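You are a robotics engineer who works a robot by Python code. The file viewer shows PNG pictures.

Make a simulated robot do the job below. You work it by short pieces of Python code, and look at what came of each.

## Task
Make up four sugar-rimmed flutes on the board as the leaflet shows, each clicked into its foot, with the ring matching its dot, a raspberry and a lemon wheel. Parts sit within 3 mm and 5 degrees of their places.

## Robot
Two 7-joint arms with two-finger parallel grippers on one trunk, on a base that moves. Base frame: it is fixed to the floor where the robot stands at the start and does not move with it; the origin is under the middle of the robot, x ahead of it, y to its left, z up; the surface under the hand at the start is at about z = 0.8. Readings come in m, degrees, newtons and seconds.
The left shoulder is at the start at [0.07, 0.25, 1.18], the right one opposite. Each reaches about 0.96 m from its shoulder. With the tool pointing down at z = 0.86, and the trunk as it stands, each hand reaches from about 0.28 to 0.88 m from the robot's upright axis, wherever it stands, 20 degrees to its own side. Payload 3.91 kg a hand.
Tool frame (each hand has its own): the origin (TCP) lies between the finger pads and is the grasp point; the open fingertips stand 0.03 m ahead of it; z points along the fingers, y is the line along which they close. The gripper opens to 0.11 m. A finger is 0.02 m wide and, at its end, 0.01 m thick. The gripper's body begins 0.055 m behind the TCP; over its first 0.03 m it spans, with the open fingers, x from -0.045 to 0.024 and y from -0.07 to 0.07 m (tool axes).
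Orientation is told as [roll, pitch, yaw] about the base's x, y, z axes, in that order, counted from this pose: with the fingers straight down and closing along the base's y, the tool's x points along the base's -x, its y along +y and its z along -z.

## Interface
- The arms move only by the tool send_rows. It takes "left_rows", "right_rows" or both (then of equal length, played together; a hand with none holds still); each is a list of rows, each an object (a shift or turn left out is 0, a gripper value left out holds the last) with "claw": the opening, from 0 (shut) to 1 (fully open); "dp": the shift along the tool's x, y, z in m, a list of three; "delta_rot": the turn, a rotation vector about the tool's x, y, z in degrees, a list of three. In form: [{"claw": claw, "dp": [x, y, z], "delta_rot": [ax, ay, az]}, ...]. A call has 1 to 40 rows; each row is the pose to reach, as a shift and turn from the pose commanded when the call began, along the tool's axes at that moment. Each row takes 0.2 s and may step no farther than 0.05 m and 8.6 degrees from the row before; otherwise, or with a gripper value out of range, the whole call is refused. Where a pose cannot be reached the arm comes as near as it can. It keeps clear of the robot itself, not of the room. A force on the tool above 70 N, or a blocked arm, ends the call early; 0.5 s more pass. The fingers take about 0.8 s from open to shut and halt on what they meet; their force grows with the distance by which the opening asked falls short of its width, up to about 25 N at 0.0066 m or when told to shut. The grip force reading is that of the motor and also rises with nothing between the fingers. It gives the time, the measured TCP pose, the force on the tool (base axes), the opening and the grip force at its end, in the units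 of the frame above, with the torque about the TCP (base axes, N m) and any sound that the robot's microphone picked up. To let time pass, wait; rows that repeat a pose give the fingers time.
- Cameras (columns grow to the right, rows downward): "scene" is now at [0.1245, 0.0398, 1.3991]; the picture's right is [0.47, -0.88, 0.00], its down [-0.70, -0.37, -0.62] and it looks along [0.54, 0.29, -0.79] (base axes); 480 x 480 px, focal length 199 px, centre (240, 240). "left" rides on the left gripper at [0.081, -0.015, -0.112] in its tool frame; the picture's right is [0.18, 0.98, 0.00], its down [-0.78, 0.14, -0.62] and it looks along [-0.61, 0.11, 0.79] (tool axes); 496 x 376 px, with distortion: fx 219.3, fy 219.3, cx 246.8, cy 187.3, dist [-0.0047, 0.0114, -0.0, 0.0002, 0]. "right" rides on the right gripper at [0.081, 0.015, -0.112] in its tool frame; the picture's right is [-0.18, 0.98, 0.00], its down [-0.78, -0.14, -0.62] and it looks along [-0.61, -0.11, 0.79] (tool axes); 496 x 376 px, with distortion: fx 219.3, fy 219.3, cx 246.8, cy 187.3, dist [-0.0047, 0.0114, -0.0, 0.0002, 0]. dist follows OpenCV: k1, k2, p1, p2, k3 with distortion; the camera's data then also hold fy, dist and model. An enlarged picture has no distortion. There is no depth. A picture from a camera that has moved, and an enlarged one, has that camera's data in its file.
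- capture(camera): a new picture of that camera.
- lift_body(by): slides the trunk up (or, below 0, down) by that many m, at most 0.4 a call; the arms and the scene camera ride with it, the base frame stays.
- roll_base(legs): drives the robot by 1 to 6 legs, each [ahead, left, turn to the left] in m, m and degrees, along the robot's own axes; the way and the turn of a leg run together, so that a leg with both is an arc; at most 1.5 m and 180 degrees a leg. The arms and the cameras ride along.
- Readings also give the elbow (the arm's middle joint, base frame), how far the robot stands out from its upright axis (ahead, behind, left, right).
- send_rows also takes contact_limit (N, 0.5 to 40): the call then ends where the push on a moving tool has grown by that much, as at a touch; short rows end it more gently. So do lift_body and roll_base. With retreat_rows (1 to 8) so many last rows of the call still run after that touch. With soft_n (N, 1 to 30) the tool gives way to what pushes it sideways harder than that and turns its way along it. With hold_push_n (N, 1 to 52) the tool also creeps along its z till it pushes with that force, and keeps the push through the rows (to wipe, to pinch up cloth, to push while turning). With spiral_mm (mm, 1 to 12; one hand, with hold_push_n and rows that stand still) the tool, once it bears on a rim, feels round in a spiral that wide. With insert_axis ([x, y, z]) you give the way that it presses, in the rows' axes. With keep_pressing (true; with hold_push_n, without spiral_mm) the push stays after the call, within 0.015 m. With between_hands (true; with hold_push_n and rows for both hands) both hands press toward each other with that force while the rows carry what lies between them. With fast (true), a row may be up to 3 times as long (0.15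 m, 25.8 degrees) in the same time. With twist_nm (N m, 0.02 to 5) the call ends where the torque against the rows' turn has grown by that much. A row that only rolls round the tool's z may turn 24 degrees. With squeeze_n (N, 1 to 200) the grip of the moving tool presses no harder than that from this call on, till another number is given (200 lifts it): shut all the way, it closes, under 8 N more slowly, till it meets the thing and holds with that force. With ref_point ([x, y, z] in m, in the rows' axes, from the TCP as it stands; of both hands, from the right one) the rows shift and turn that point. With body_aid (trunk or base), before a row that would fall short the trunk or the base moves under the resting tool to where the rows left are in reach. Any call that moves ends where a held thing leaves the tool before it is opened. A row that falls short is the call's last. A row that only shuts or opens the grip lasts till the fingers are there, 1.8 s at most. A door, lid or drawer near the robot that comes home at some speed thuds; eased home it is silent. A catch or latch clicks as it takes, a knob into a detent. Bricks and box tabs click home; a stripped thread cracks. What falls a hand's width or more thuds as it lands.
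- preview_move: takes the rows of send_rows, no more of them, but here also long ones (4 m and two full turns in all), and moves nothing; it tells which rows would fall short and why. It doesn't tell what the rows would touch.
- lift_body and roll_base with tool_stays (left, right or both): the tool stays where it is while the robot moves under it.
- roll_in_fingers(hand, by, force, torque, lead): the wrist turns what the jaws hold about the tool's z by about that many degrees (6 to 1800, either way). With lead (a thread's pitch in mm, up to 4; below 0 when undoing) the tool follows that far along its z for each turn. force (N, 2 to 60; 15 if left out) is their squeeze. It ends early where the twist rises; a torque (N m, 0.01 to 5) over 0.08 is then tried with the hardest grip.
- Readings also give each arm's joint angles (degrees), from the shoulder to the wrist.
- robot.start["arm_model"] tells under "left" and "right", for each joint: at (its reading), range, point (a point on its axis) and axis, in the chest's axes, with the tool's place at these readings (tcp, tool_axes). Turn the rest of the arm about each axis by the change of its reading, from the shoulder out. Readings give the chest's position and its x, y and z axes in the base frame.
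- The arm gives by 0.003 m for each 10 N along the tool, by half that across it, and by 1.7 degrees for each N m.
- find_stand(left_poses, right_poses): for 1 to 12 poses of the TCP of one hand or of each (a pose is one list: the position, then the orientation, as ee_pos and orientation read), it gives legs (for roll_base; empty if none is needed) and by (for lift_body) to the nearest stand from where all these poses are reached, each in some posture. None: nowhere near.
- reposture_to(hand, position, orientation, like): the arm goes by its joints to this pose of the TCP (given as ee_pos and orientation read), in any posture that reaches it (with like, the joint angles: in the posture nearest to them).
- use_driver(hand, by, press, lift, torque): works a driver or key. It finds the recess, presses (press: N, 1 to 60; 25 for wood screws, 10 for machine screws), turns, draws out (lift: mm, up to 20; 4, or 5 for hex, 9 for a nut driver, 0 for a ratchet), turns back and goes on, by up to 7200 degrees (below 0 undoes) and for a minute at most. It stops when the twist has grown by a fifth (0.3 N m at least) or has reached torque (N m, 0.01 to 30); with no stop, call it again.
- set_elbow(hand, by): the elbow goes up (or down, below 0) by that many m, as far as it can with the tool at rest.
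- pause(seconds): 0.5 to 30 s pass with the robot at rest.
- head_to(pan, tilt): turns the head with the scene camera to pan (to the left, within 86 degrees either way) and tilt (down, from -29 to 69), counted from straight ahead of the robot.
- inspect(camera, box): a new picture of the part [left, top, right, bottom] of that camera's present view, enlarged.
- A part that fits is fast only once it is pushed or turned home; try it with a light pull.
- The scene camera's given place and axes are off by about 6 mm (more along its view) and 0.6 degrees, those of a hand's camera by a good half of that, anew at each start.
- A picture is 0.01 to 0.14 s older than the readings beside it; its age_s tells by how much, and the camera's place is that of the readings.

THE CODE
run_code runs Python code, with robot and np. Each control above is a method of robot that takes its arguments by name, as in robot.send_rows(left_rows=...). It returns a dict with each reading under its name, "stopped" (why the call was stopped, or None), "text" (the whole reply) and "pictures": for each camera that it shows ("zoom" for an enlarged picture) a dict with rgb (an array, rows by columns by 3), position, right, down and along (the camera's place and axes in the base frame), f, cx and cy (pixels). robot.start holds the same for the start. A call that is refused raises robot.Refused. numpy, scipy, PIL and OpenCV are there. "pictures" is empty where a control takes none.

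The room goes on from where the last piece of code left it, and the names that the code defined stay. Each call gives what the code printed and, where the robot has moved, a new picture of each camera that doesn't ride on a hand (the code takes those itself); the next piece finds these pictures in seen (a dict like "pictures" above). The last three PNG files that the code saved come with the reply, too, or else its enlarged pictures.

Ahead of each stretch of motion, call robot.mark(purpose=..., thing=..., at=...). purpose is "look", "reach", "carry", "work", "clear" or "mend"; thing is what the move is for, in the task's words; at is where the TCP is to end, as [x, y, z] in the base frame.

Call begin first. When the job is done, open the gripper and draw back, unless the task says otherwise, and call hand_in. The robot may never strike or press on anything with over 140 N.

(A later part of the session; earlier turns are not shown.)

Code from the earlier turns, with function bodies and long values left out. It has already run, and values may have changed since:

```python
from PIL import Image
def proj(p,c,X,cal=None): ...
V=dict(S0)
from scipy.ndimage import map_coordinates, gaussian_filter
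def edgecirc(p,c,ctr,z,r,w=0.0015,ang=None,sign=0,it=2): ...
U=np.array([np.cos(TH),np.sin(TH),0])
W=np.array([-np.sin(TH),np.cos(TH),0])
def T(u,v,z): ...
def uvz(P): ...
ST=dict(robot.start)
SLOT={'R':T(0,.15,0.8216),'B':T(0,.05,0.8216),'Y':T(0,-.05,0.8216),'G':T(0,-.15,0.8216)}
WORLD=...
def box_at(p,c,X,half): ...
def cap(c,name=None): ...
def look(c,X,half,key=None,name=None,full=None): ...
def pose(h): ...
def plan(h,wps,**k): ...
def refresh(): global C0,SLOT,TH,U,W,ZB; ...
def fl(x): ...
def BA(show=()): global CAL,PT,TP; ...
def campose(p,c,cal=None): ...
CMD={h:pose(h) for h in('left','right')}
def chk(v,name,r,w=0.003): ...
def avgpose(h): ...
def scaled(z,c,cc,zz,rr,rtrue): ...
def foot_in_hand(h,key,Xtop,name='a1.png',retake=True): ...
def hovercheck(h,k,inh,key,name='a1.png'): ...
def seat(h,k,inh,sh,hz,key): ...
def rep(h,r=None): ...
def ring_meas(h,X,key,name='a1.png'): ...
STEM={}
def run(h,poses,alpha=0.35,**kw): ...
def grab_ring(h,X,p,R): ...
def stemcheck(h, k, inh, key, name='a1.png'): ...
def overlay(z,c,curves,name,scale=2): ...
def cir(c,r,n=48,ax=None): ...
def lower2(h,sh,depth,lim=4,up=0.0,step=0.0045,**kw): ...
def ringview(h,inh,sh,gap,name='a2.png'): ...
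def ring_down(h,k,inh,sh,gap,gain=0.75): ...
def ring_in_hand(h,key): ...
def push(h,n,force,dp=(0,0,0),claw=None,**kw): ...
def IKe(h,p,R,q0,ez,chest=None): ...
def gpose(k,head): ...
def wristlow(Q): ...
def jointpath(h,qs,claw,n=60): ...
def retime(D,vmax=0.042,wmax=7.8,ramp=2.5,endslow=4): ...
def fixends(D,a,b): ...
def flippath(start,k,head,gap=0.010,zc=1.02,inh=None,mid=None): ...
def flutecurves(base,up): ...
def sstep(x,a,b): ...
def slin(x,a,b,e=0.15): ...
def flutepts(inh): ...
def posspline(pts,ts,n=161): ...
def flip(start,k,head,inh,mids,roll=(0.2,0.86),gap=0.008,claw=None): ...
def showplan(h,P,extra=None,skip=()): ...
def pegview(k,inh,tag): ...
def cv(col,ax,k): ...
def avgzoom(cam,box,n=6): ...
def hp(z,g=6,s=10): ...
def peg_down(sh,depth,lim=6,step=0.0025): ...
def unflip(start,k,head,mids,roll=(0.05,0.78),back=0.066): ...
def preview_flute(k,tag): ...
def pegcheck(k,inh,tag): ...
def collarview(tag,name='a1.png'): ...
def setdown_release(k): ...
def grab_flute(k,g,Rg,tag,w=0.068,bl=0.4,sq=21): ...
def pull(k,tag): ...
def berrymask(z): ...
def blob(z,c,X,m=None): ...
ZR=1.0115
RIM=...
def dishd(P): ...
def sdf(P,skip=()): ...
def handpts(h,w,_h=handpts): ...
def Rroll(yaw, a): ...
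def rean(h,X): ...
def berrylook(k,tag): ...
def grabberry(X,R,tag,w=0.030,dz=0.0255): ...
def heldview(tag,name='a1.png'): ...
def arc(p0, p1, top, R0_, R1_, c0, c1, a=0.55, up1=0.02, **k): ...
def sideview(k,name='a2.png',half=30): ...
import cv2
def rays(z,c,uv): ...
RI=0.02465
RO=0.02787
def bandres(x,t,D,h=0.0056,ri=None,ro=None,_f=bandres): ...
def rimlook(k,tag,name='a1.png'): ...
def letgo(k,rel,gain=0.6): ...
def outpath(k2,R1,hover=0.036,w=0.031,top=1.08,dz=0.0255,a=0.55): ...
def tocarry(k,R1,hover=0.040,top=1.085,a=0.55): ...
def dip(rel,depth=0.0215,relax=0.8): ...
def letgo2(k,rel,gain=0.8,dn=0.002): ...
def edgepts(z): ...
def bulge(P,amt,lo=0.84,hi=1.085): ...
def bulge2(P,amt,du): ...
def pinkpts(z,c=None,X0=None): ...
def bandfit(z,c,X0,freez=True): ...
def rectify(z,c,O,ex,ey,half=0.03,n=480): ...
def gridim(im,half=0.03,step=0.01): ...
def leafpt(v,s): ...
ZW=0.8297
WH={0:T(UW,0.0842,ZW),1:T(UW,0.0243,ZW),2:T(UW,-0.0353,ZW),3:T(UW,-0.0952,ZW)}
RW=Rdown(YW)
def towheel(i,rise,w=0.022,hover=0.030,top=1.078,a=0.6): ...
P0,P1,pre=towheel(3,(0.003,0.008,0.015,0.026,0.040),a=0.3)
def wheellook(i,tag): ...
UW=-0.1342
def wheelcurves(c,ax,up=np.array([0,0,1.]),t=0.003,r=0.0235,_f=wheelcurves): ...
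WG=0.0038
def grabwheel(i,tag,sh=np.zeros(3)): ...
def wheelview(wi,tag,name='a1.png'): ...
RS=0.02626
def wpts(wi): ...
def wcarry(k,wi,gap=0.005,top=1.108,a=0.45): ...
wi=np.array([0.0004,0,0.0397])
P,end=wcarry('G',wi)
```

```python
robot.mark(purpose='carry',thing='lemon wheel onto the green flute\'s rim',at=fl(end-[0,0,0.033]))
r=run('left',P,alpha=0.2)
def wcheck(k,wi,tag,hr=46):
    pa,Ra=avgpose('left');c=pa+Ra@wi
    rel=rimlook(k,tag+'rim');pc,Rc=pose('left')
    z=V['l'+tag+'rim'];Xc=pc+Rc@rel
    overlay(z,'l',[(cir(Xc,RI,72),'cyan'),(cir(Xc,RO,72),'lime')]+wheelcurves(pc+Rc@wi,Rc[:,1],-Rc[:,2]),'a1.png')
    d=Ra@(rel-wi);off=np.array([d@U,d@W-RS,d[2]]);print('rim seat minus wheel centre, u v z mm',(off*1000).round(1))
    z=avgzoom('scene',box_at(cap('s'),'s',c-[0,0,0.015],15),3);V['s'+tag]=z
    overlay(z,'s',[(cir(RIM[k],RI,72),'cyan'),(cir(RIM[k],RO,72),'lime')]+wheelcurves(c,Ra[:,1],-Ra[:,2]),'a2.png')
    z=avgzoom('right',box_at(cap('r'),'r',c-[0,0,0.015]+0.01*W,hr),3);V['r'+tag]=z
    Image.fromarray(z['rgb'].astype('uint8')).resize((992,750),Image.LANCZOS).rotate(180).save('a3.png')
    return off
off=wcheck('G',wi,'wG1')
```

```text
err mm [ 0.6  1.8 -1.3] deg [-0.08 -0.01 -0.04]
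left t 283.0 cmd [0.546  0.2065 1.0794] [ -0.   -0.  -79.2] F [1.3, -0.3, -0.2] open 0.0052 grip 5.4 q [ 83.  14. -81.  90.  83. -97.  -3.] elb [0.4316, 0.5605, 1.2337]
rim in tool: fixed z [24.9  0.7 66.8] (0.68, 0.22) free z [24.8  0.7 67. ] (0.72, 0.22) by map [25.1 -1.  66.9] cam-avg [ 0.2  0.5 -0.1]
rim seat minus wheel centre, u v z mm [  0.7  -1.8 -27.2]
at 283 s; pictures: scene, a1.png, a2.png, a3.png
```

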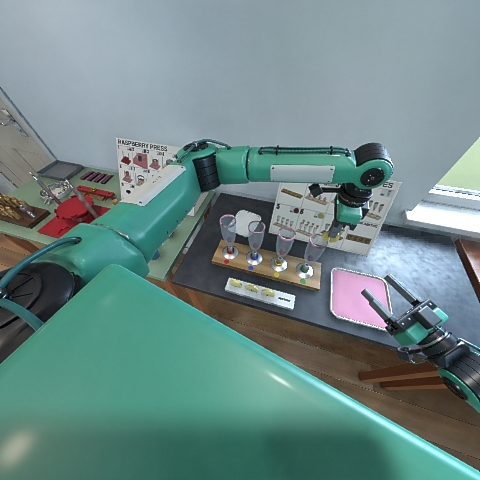

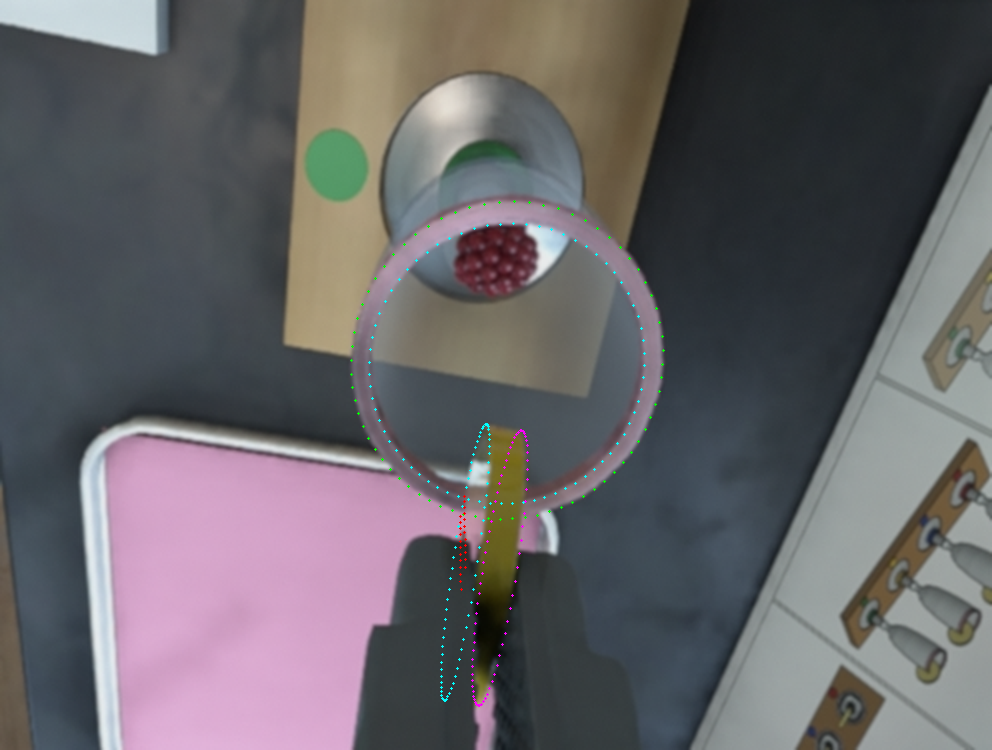

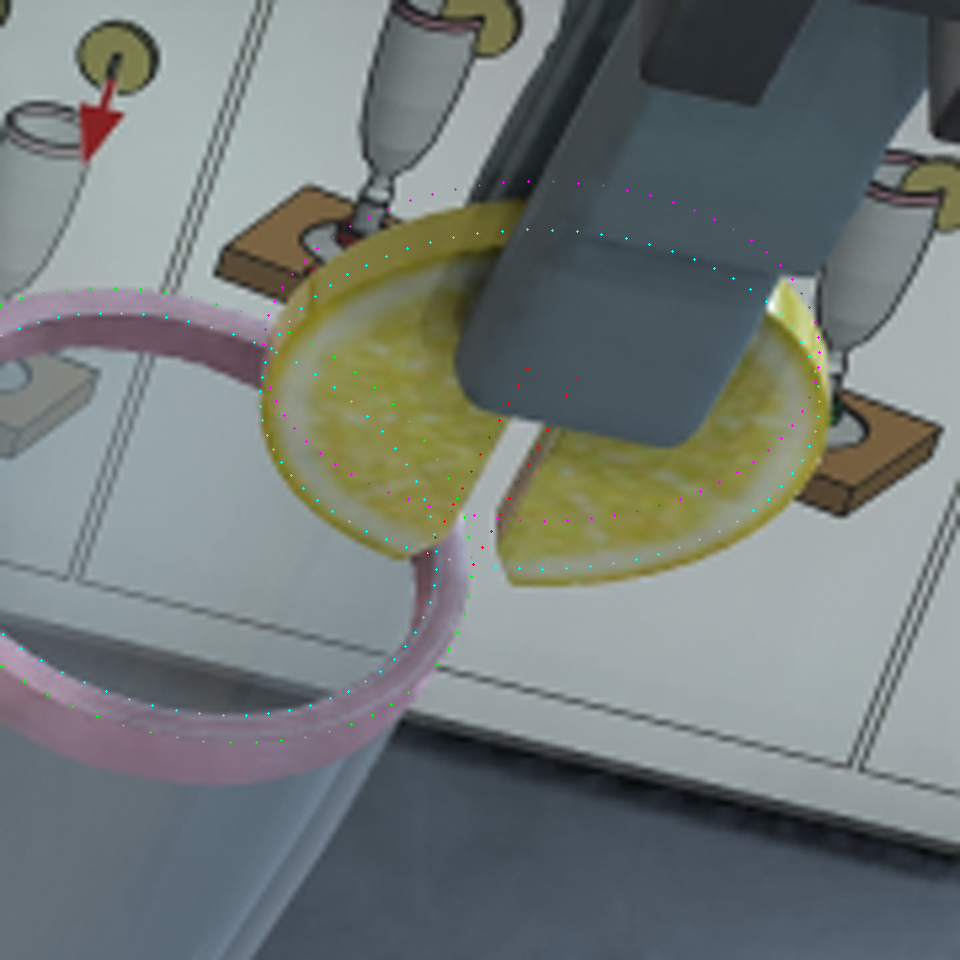

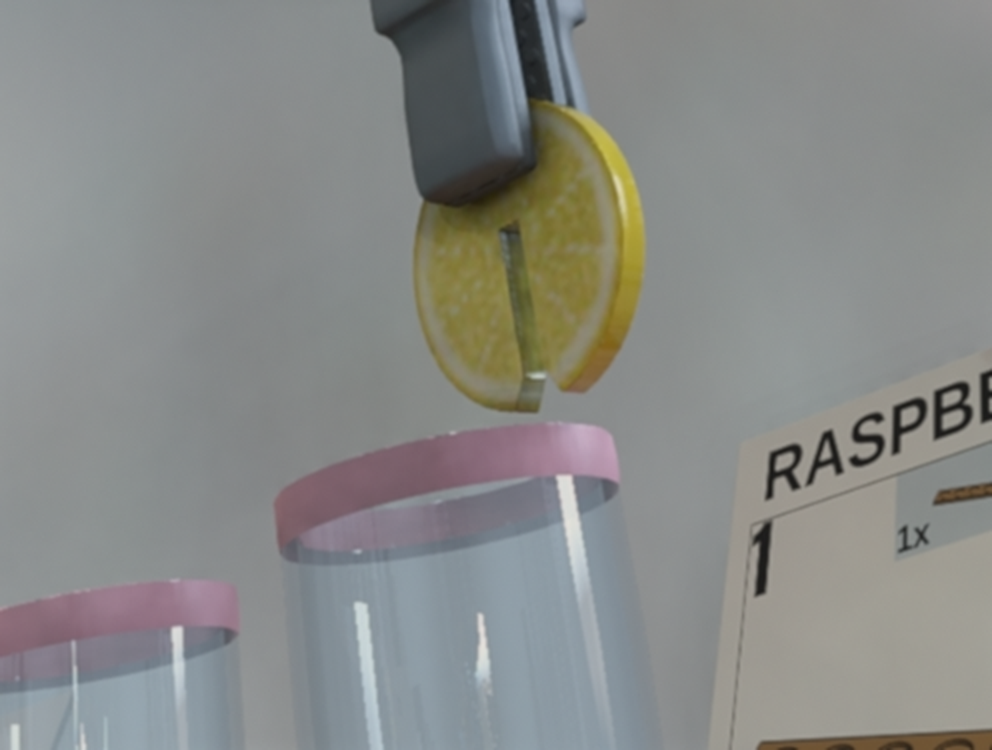

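```python
def faceviews(k,wi,tag,name='a1.png',cen=None):
    pa,Ra=avgpose('left');c=pa+Ra@wi if cen is None else cen;ims=[]
    for cam in 'sr':
        z=V[cam+tag]
        # tie each view to the rim as that view sees it
        try:
            if cam=='s': Xr=bandfit(z,'s',RIM[k],False)[0]
            else: Xr=bandfit_side(z,RIM[k])
        except Exception as e: print(e);Xr=RIM[k]
        print(cam,'rim seen minus map, uvz mm',(np.array([(Xr-RIM[k])@U,(Xr-RIM[k])@W,(Xr-RIM[k])[2]])*1000).round(1))
        O=c-0.003*U+((Xr-RIM[k]) if cam=='r' else 0)
        im=rectify(z,cam,O,-W,np.array([0,0,1.]),half=0.03,n=600).astype('uint8').copy()
        cv2.circle(im,(300,300),235,(255,0,0),1);cv2.rectangle(im,(278,255),(322,535),(255,0,0),1)
        ims.append(im)
    Image.fromarray(np.hstack(ims)).save(name)
def bandfit_side(z,X0):
    # upper outline of the band, seen from below: fit sideways and height at fixed depth
    im=gaussian_filter(np.asarray(z['rgb']).astype(float),(0.6,0.6,0));s=(im[...,0]-im[...,1])+0.5*(im[...,2]-im[...,1])
    t,_=campose(z,'r');d=X0-t;d[2]=0;d/=np.linalg.norm(d);e=np.cross([0,0,1.],d);a0=np.arctan2(-d[1],-d[0])
    A=a0+np.radians(np.arange(-88,89,2));n=np.c_[np.cos(A),np.sin(A),0*A];best=None
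    def score(dx,dz):
        X=X0+dx*e+[0,0,dz];tot=0
        for pin,pout in(((RO*n)+[0,0,-0.0004],(RO*n)+[0,0,0.0004]),):
            a=proj(z,'r',X+pin)-.5;b=proj(z,'r',X+pout)-.5
            tot+=np.clip(map_coordinates(s,[a[:,1],a[:,0]],order=1)-map_coordinates(s,[b[:,1],b[:,0]],order=1),0,40).sum()
        for sg in(-1,1):
            zz=np.linspace(-0.005,-0.0006,14)[:,None]*[0,0,1.]
            a=proj(z,'r',X+sg*(RO-.0004)*e+zz)-.5;b=proj(z,'r',X+sg*(RO+.0004)*e+zz)-.5
            tot+=2*np.clip(map_coordinates(s,[a[:,1],a[:,0]],order=1)-map_coordinates(s,[b[:,1],b[:,0]],order=1),0,40).sum()
        return tot
    g=np.arange(-0.005,0.0051,0.0002);S=np.array([[score(dx,dz) for dz in g] for dx in g]);i,j=np.unravel_index(S.argmax(),S.shape)
    return X0+g[i]*e+[0,0,g[j]]
faceviews('G',wi,'wG1')
```

```text
s rim seen minus map, uvz mm [-0.2  0.2  0. ]
r rim seen minus map, uvz mm [ 0.7 -0.7  1.2]
at 283 s; pictures: a1.png
```

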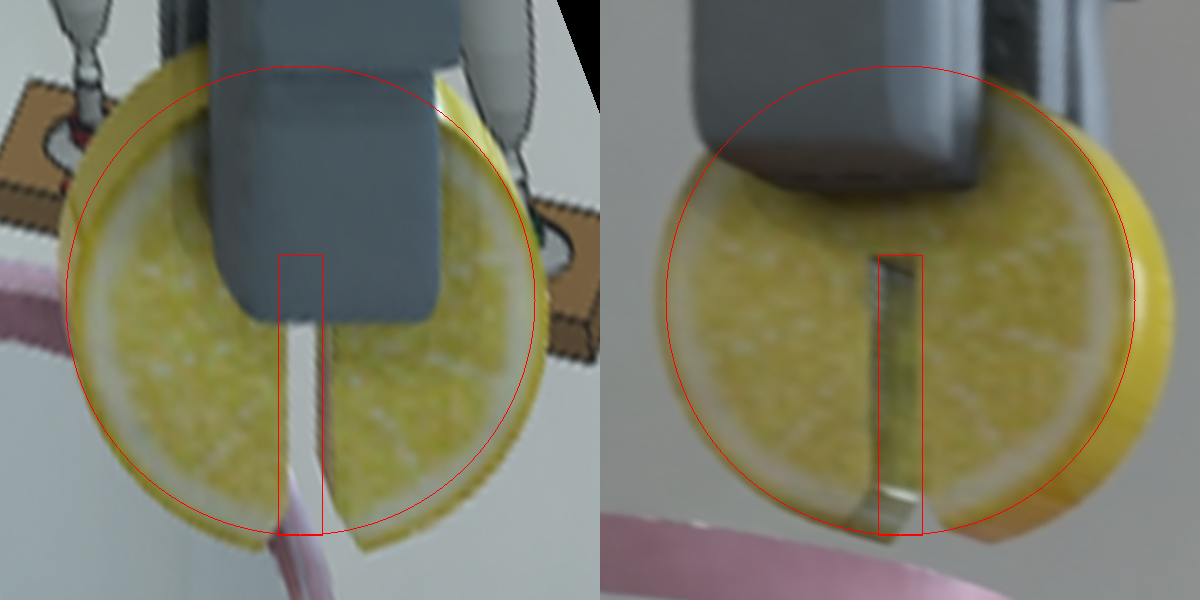

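```python
wi=np.array([-0.0001,0.0005,0.0404])
def seat(k,du,dv,depth,over=0.0015,lim=2.0):
    p,R=CMD['left'];q=p+du*U+dv*W
    zs=list(np.arange(0.0035,depth-0.004,0.0046))+list(np.linspace(depth-0.003,depth+over,3))
    robot.mark(purpose='carry',thing='lemon wheel onto the rim',at=fl(q-[0,0,depth]))
    return run('left',[(q-[0,0,z],R,None) for z in zs],contact_limit=lim,alpha=0.2)
dz=CMD['left'][0][2]-avgpose('left')[0][2];print(dz)
r=seat('G',0.0,-0.0007,0.0309+0.5*dz)
off=wcheck('G',wi,'wG2');faceviews('G',wi,'wG2','a2.png')
```

```text
0.0010312399074501322
err mm [-0.9  1.3 -0. ] deg [-0.12 -0.02 -0.14]
left t 285.5 cmd [0.546 0.206 1.048] [ -0.   -0.  -79.2] F [0.4, 0.2, -0.9] open 0.0052 grip 5.2 q [ 80.  14. -83.  90.  80. -95.  -4.] elb [0.4311, 0.561, 1.2127]
STOPPED stopped in row 9 (left hand): the force on the tool changed by as much as was asked; the commanded pose now lies on the row's line, as far along as the tool got
rim in tool: fixed z [24.9  1.8 36.4] (0.64, 0.23) free z [24.8  1.9 37.6] (0.64, 0.2) by map [25.7  0.3 36.4] cam-avg [ 0.2 -0.1 -0.3]
rim seat minus wheel centre, u v z mm [ 1.4 -1.3  3.3]
s rim seen minus map, uvz mm [-0.2  0.2  0. ]
r rim seen minus map, uvz mm [ 0.4 -0.4  1.2]
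at 286 s; pictures: scene, a1.png, a3.png, a2.png
```

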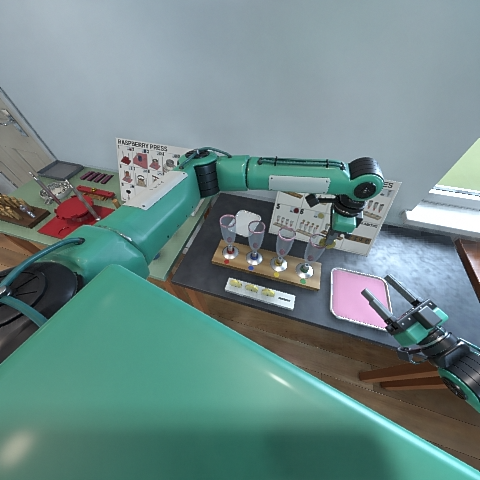

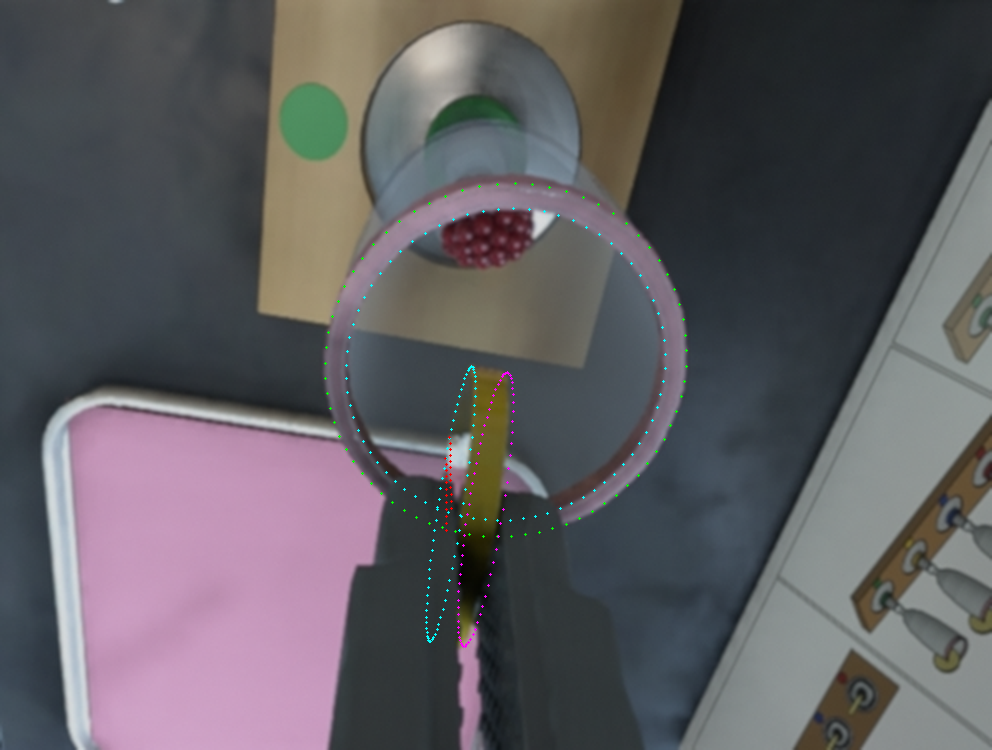

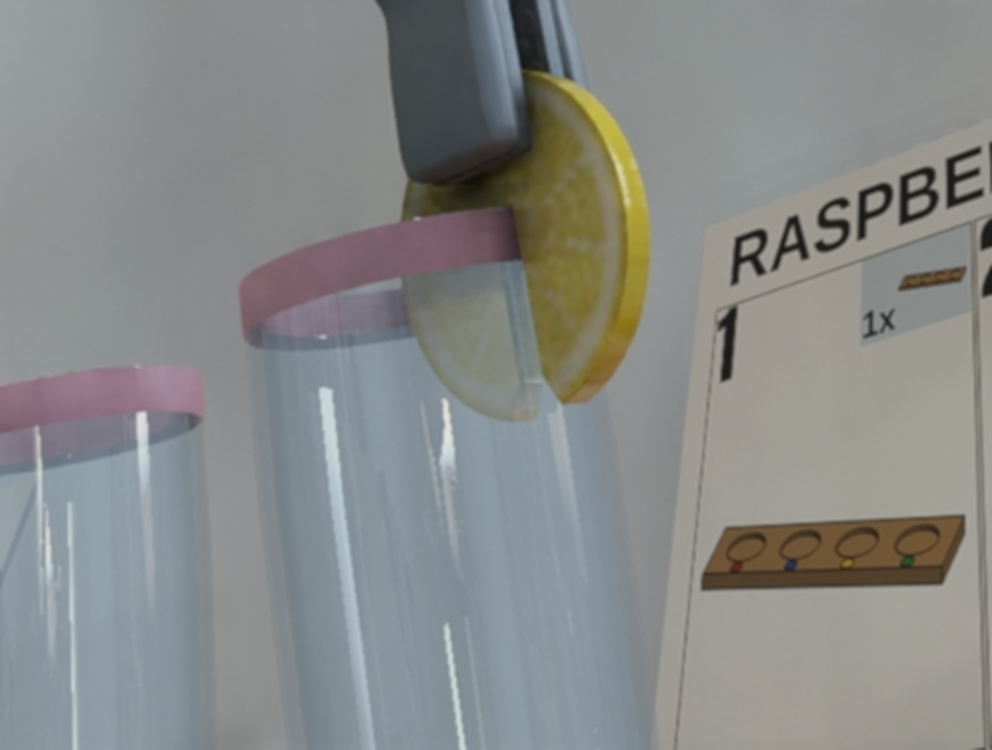

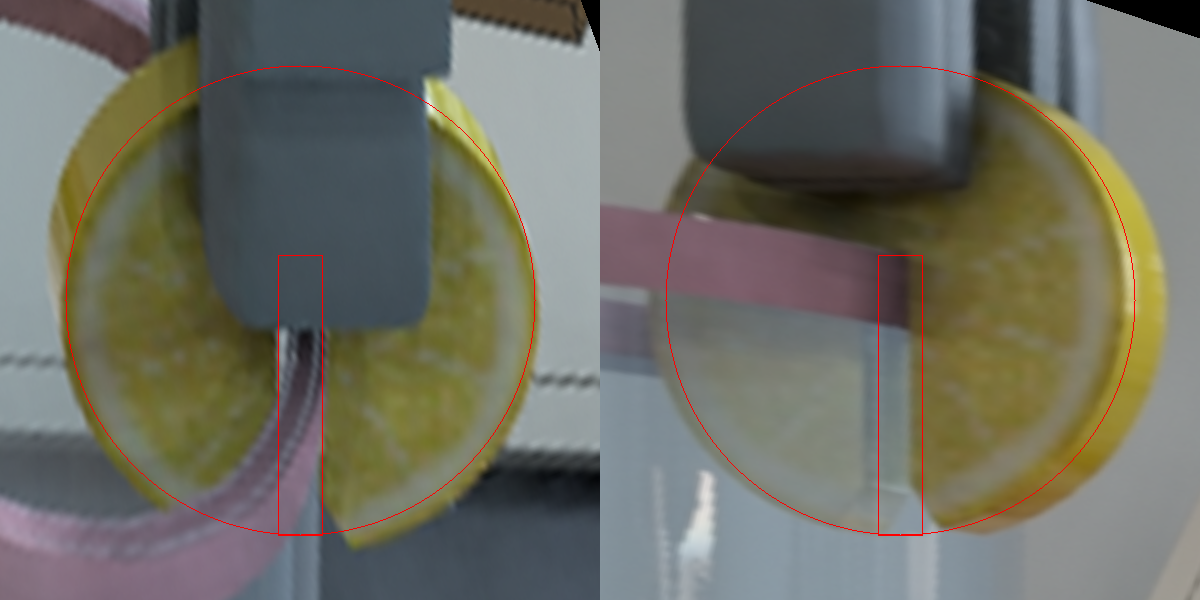

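```python
for k in 'RBYG':
    nom=PT['d'+k]+0.0482*U
    print(k,'recess',uvz(nom)[:2].round(4),'SLOT',uvz(SLOT[k])[:2].round(4),'STEM',uvz(STEM[k])[:2].round(4),'RIM',uvz(RIM[k])[:2].round(4))
z=avgzoom('left',box_at(cap('l'),'l',SLOT['G'],45),3);pc,Rc=pose('left')
c=edgecirc(z,'l',PT['dG'],ZB,0.01045,w=0.003,it=3);print('dot',c,uvz(np.r_[c[0],ZB]))
wc=pc+Rc@wi;print('wheel centre rel dot',(uvz(wc)-uvz(np.r_[c[0],ZB]))*1000)
print(CMD['left'][0]-avgpose('left')[0])
```

```text
R recess [0.   0.15] SLOT [-0.    0.15] STEM [0.0009 0.1495] RIM [-0.0007  0.149 ]
B recess [-0.    0.05] SLOT [0.   0.05] STEM [-0.0007  0.051 ] RIM [-0.0003  0.0494]
Y recess [-0.     -0.0501] SLOT [-0.   -0.05] STEM [ 0.0002 -0.0497] RIM [-0.0003 -0.0504]
G recess [ 0.     -0.1499] SLOT [ 0.   -0.15] STEM [-0.0001 -0.1492] RIM [-0.0014 -0.1494]
dot (array([0.4947, 0.2213]), np.float64(0.010452349854532637), np.float64(2.8271506266781966e-05), 84) [-0.0488 -0.1515  0.8224]
wheel centre rel dot [ 47.6724 -23.7941 184.8675]
[ 0.0007 -0.0011  0.    ]
at 286 s; pictures: 1174_zoom.png, 1175_zoom.png, 1176_zoom.png
```

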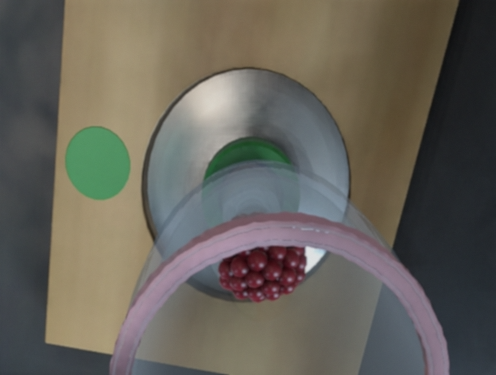

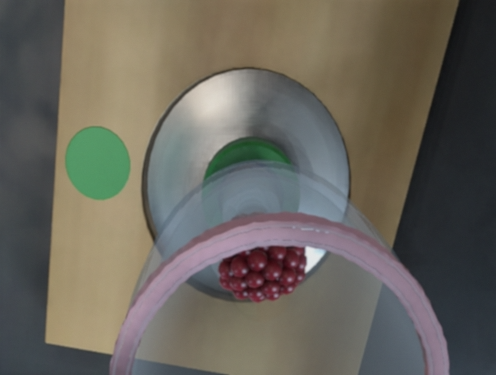

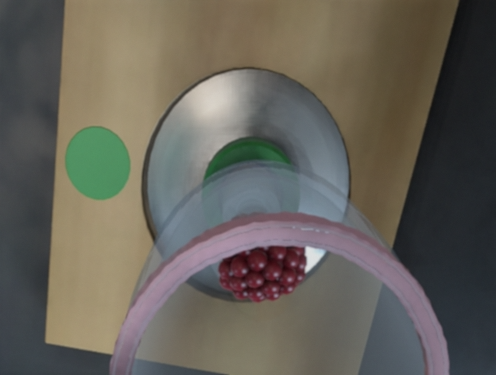

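```python
def wrelease(k,du,dv,tag,w=0.018):
    p,R=CMD['left'];q=p+du*U+dv*W
    P=[(q+[0,0,0.0002],R,None)] if max(abs(du),abs(dv))>0.0004 else []
    robot.mark(purpose='clear',thing='lemon wheel',at=fl(q+[0,0,0.03]))
    r=run('left',P+[(q,R,w)],alpha=0.1)
    pa,Ra=avgpose('left')
    off=wcheck(k,wi,tag);faceviews(k,wi,tag,'a2.png');return r
r=wrelease('G',0.0012,-0.0012,'wG3')
```

```text
err mm [-1.   1.6 -0.6] deg [ 0.02  0.11 -0.06]
left t 286.2 cmd [0.5473 0.2052 1.0479] [ -0.   -0.  -79.2] F [0.7, 0.1, 0.6] open 0.0186 grip 0.1 q [ 80.  14. -83.  90.  80. -95.  -4.] elb [0.4287, 0.5607, 1.2132]
rim in tool: fixed z [26.5  0.7 35.9] (0.58, 0.2) free z [26.5  0.6 35.8] (0.58, 0.2) by map [26.2 -0.6 35.9] cam-avg [ 0.1  0.3 -0.4]
rim seat minus wheel centre, u v z mm [0.2 0.3 4.5]
s rim seen minus map, uvz mm [-0.2  0.1  0. ]
r rim seen minus map, uvz mm [ 0.6 -0.6  1.2]
at 286 s; pictures: scene, a1.png, a3.png, a2.png
```

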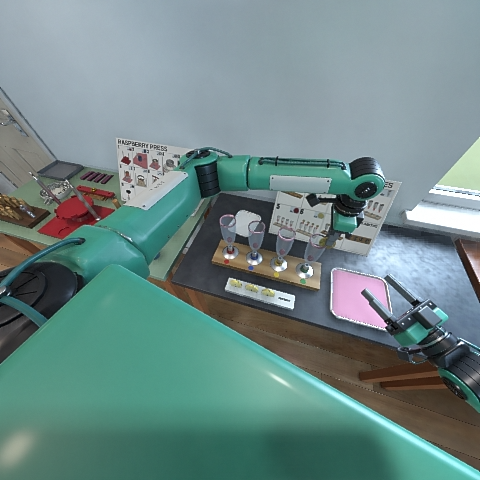

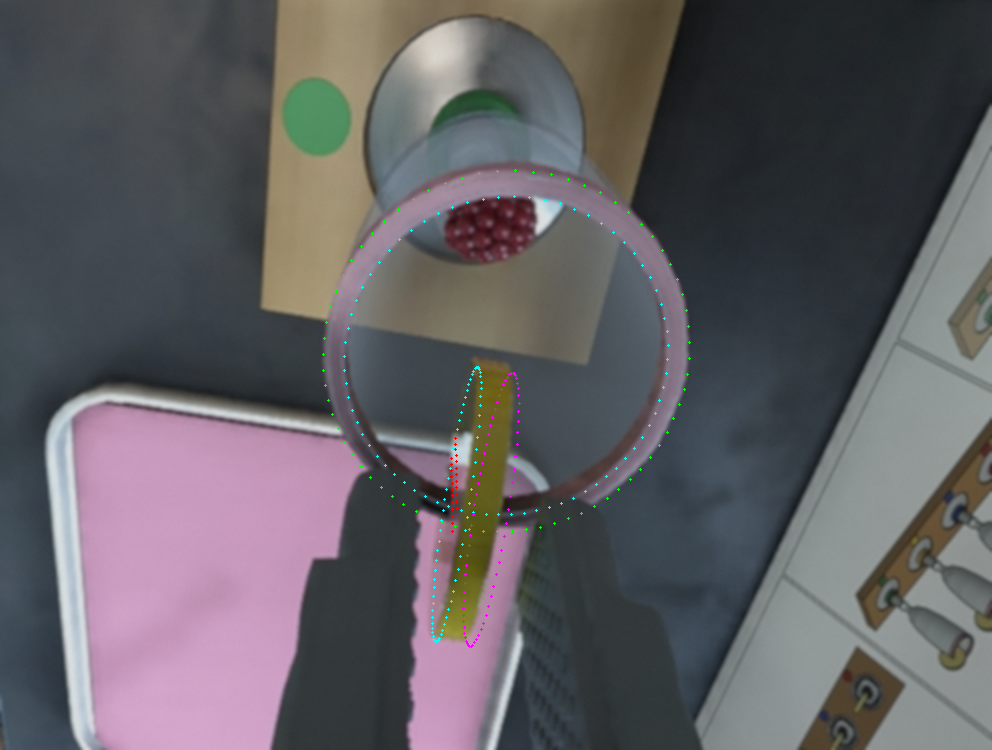

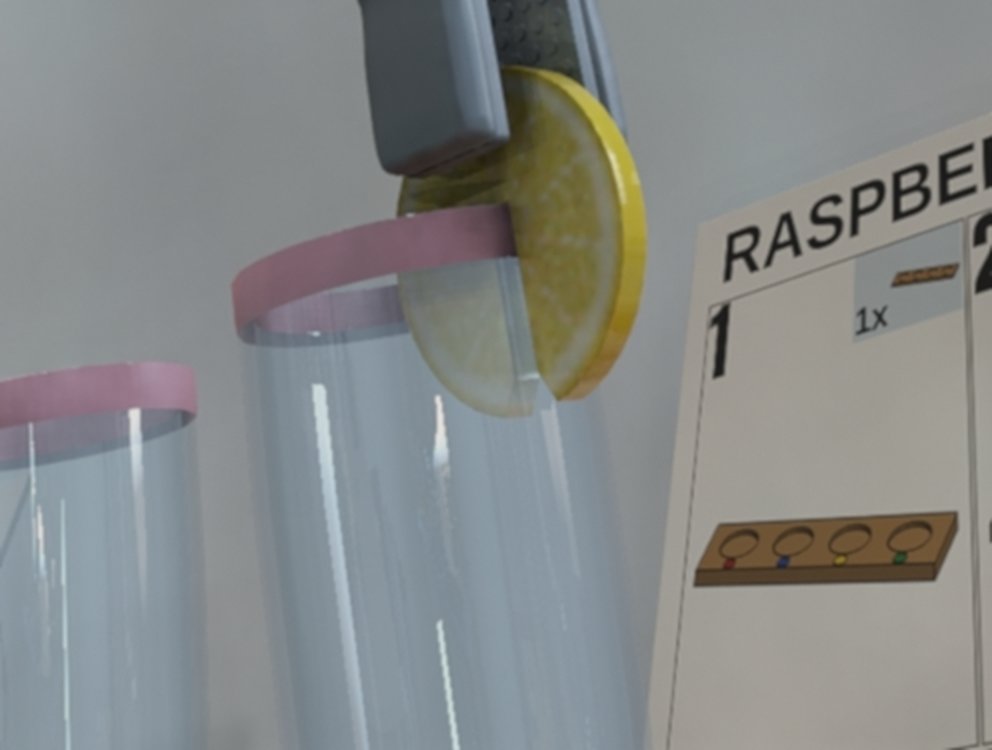

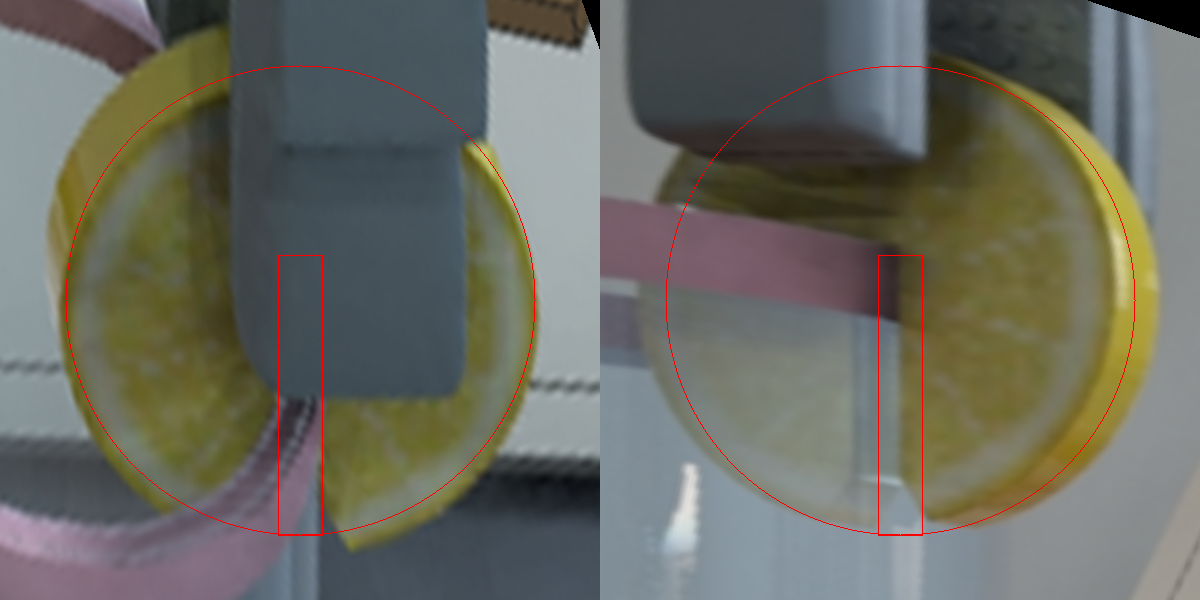

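```python
def addwheel(k):
    u,v,_=uvz(RIM[k]);WORLD['L'+k]=('box',((u-0.004,v-RS-0.0235,ZR-0.028),(u+0.004,v-RS+0.0235,ZR+0.019)))
addwheel('G')
P0,P1,pre=towheel(2,(0.004,0.012,0.024),w=0.020,top=1.088,a=0.4)
Q=showplan('left',P1);print(np.array([uvz(q[0]) for q in P0+P1]).round(3))
```

```text
10 rows [(('tip', 'w2'), 17, 9), (('tip', 'LG'), 21, 0), (('tip', 'w1'), 31, 9), (('body', 'FY'), 33, 6), (('tip', 'FG'), 42, 0), (('fing', 'w2'), 43, 9)]
[[ 82.  15. -81.  93.  83. -97.  -3.]
 [ 73.  33. -85. 123.  76. -93.  10.]] [ 64.  34. -93. 119.  63. -85.   8.] elbow [0.35 0.69 1.13] 0.0 (np.float64(0.086), 'FB', 9) every row is in reach
[[-0.    -0.177  1.052]
 [-0.    -0.177  1.06 ]
 [-0.    -0.177  1.072]
 [-0.01  -0.167  1.082]
 [-0.036 -0.14   1.087]
 [-0.065 -0.109  1.084]
 [-0.092 -0.08   1.072]
 [-0.113 -0.058  1.043]
 [-0.125 -0.045  1.005]
 [-0.131 -0.039  0.964]
 [-0.133 -0.036  0.931]
 [-0.134 -0.035  0.909]
 [-0.134 -0.035  0.899]]
at 286 s; pictures: scene
```

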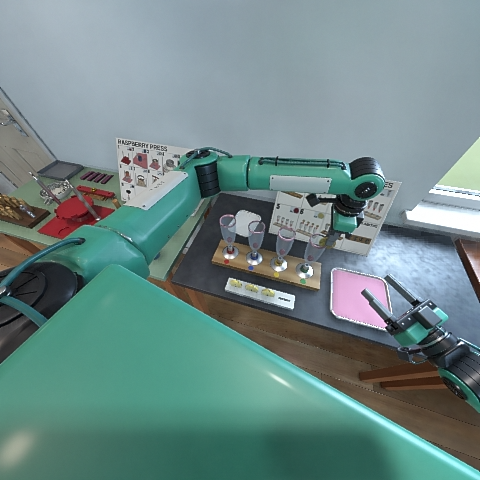

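```python
robot.mark(purpose='reach',thing='second lemon wheel',at=fl(WH[2]+[0,0,0.039]))
r=run('left',P0+P1,alpha=0.25)
wheellook(2,'w2a')
def placedview(k,tag,name='a2.png'):
    c=RIM[k]-RS*W-[0,0,0.0045]
    V['s'+tag]=avgzoom('scene',box_at(cap('s'),'s',c+0.012*W,15),3)
    V['r'+tag]=avgzoom('right',box_at(cap('r'),'r',c+0.01*W,{'G':46,'Y':38,'B':32,'R':31}[k]),3)
    faceviews(k,wi,tag,name,cen=c)
placedview('G','wG4')
```

```text
err mm [-1.4  2.   0.1] deg [-0.05 -0.01 -0.05]
left t 289.3 cmd [0.3887 0.3199 0.8987] [  0.   -0.  -79.2] F [-0.5, 0.4, 0.2] open 0.0205 grip 0.0 q [ 64.  34. -93. 120.  63. -86.   9.] elb [0.3543, 0.6907, 1.1279]
wheel in tool by map [-2.1  1.  69.1] cam-avg [-0.2  0.1 -0.8]
s rim seen minus map, uvz mm [0.  0.1 0. ]
r rim seen minus map, uvz mm [ 0.6 -0.6  1.4]
at 289 s; pictures: scene, a1.png, a2.png
```

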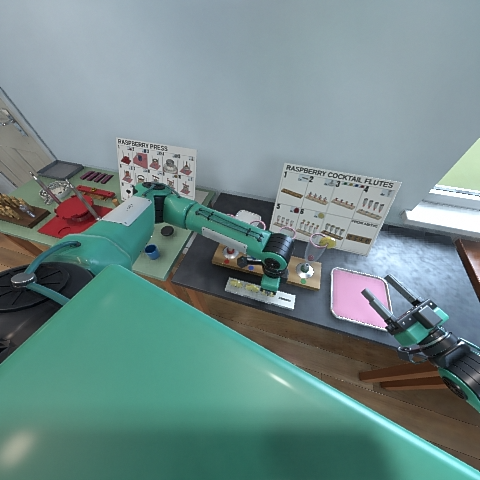

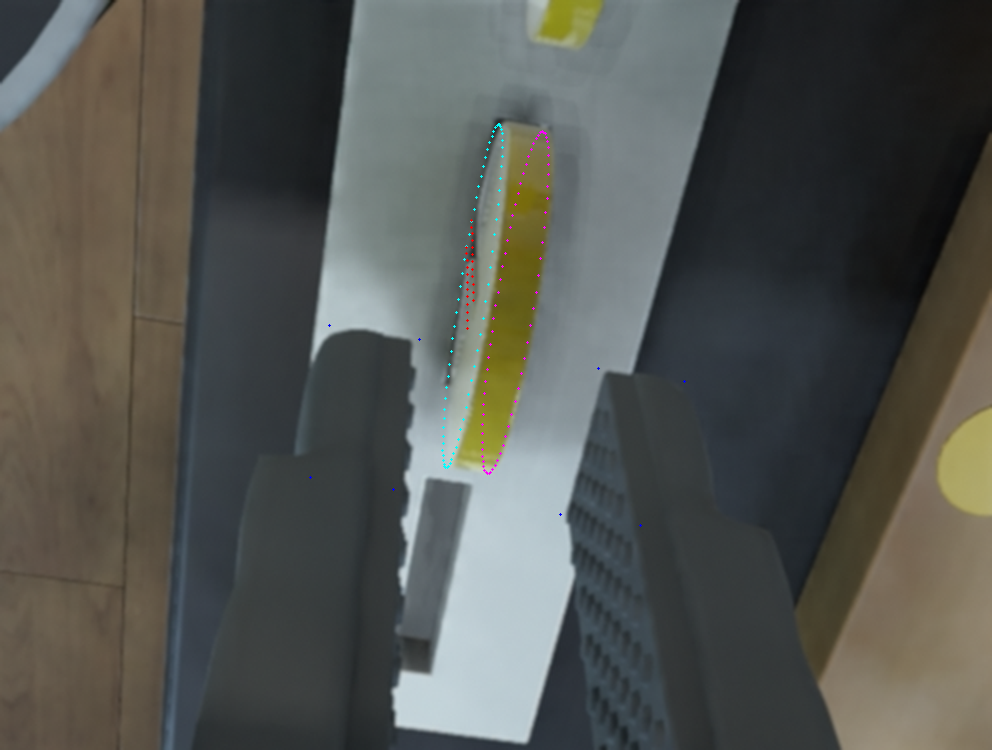

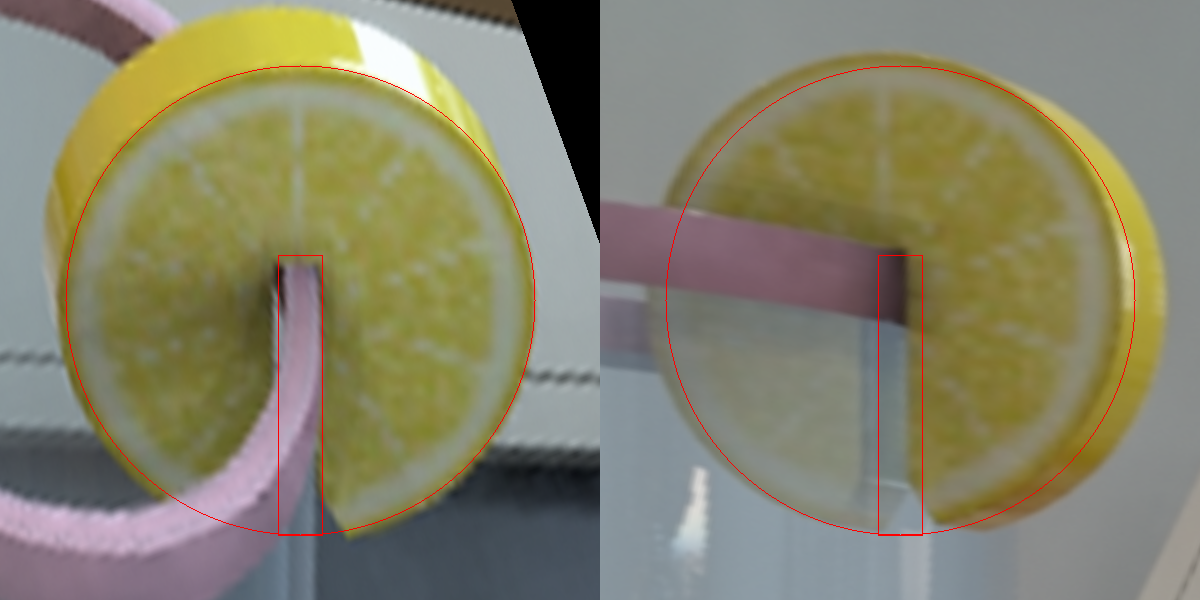

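```python
wi=grabwheel(2,'w2b',sh=np.array([0.0013,-0.0006,0]))
WORLD.pop('w2')
P,end=wcarry('Y',wi,gap=0.006,top=1.112)
Q=showplan('left',[(p,R,0.005) for p,R,_ in P],wpts(wi),skip=('rack','table'));print(np.array([uvz(q[0]) for q in P]).round(3))
```

```text
err mm [-0.1  0.1 -1.3] deg [ 0.06 -0.13  0.09]
left t 291.8 cmd [0.3904 0.3189 0.8684] [  0.    0.  -79.2] F [0.6, -0.5, 1.7] open 0.0052 grip 23.4 q [ 62.  33. -94. 116.  60. -84.   8.] elb [0.3488, 0.6853, 1.1103]
wheel in tool by map [ 0.7 -1.2 37.7]
15 rows [(('held', 'FY'), 8, 14), (('held', 'w1'), 13, 0), (('tip', 'w1'), 27, 0), (('fing', 'w1'), 30, 0), (('held', 'FG'), 31, 14), (('body', 'FY'), 32, 4)]
[[  62.   33.  -94.  116.   60.  -83.    7.]
 [  71.   34.  -87.  122.   72.  -92.    9.]
 [  83.   29.  -78.  107.   87. -100.   -2.]] [ 81.  27. -80. 101.  83. -97.  -6.] elbow [0.4  0.65 1.22] 0.0 (np.float64(0.071), 'FB', 0) every row is in reach
[[-0.133 -0.036  0.87 ]
 [-0.133 -0.036  0.874]
 [-0.133 -0.036  0.881]
 [-0.133 -0.036  0.9  ]
 [-0.131 -0.037  0.938]
 [-0.127 -0.038  0.978]
 [-0.121 -0.04   1.018]
 [-0.109 -0.043  1.057]
 [-0.088 -0.05   1.091]
 [-0.057 -0.06   1.108]
 [-0.028 -0.069  1.109]
 [-0.009 -0.075  1.098]
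 [-0.002 -0.077  1.086]
 [-0.    -0.077  1.08 ]
 [-0.    -0.077  1.079]]
at 292 s; pictures: scene, a1.png
```

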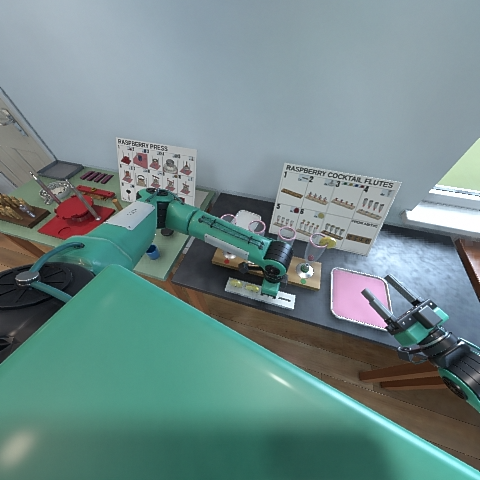

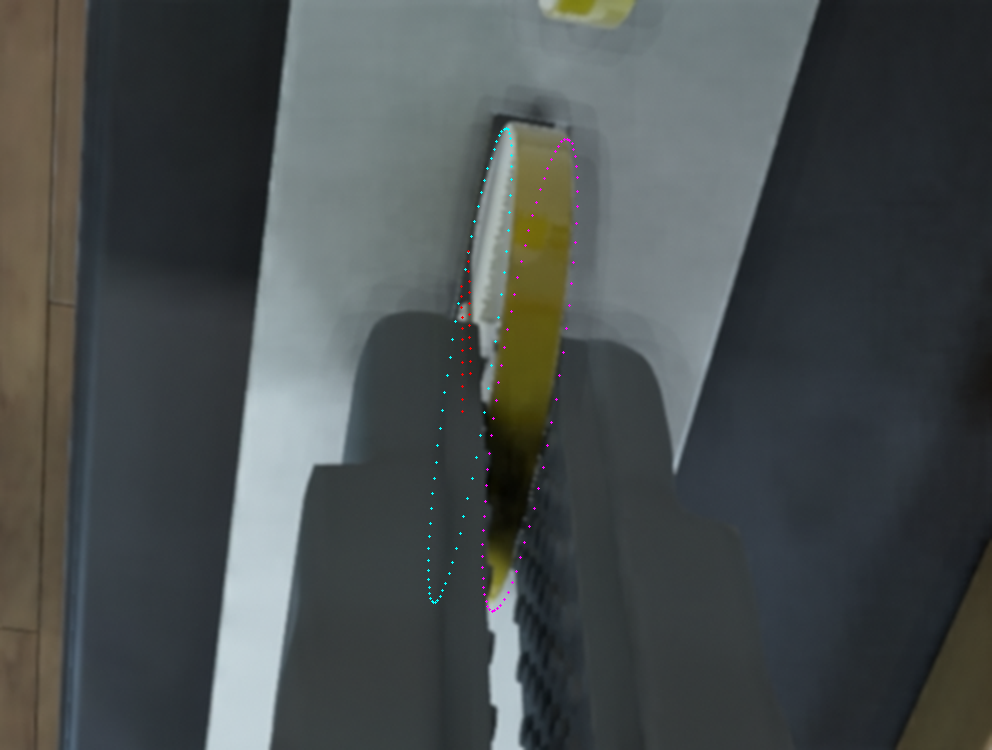

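```python
wi=np.array([0.0011,0.0005,0.0387])
P,end=wcarry('Y',wi,gap=0.006,top=1.112)
robot.mark(purpose='carry',thing='lemon wheel onto the yellow flute\'s rim',at=fl(end-[0,0,0.034]))
r=run('left',P,alpha=0.2)
off=wcheck('Y',wi,'wY1',hr=38);faceviews('Y',wi,'wY1','a2.png');print(CMD['left'][0]-avgpose('left')[0])
```

```text
err mm [-1.  -0.5  1.1] deg [ 0.12 -0.04 -0.03]
left t 295.1 cmd [0.5278 0.3026 1.0799] [  0.    0.  -79.2] F [-0.1, -0.2, 0.2] open 0.0053 grip 5.5 q [ 81.  27. -79. 102.  83. -98.  -5.] elb [0.4047, 0.6482, 1.2235]
rim in tool: fixed z [27.5  2.3 69.4] (0.85, 0.22) free z [27.5  2.3 69.6] (0.84, 0.22) by map [27.6  1.5 69.4] cam-avg [ 0.3  1.1 -1.2]
rim seat minus wheel centre, u v z mm [  1.9   0.2 -30.7]
s rim seen minus map, uvz mm [-0.1  0.2  0. ]
r rim seen minus map, uvz mm [ 0.7 -0.5  1.4]
[ 0.0008  0.0004 -0.0009]
at 295 s; pictures: scene, a1.png, a3.png, a2.png
```

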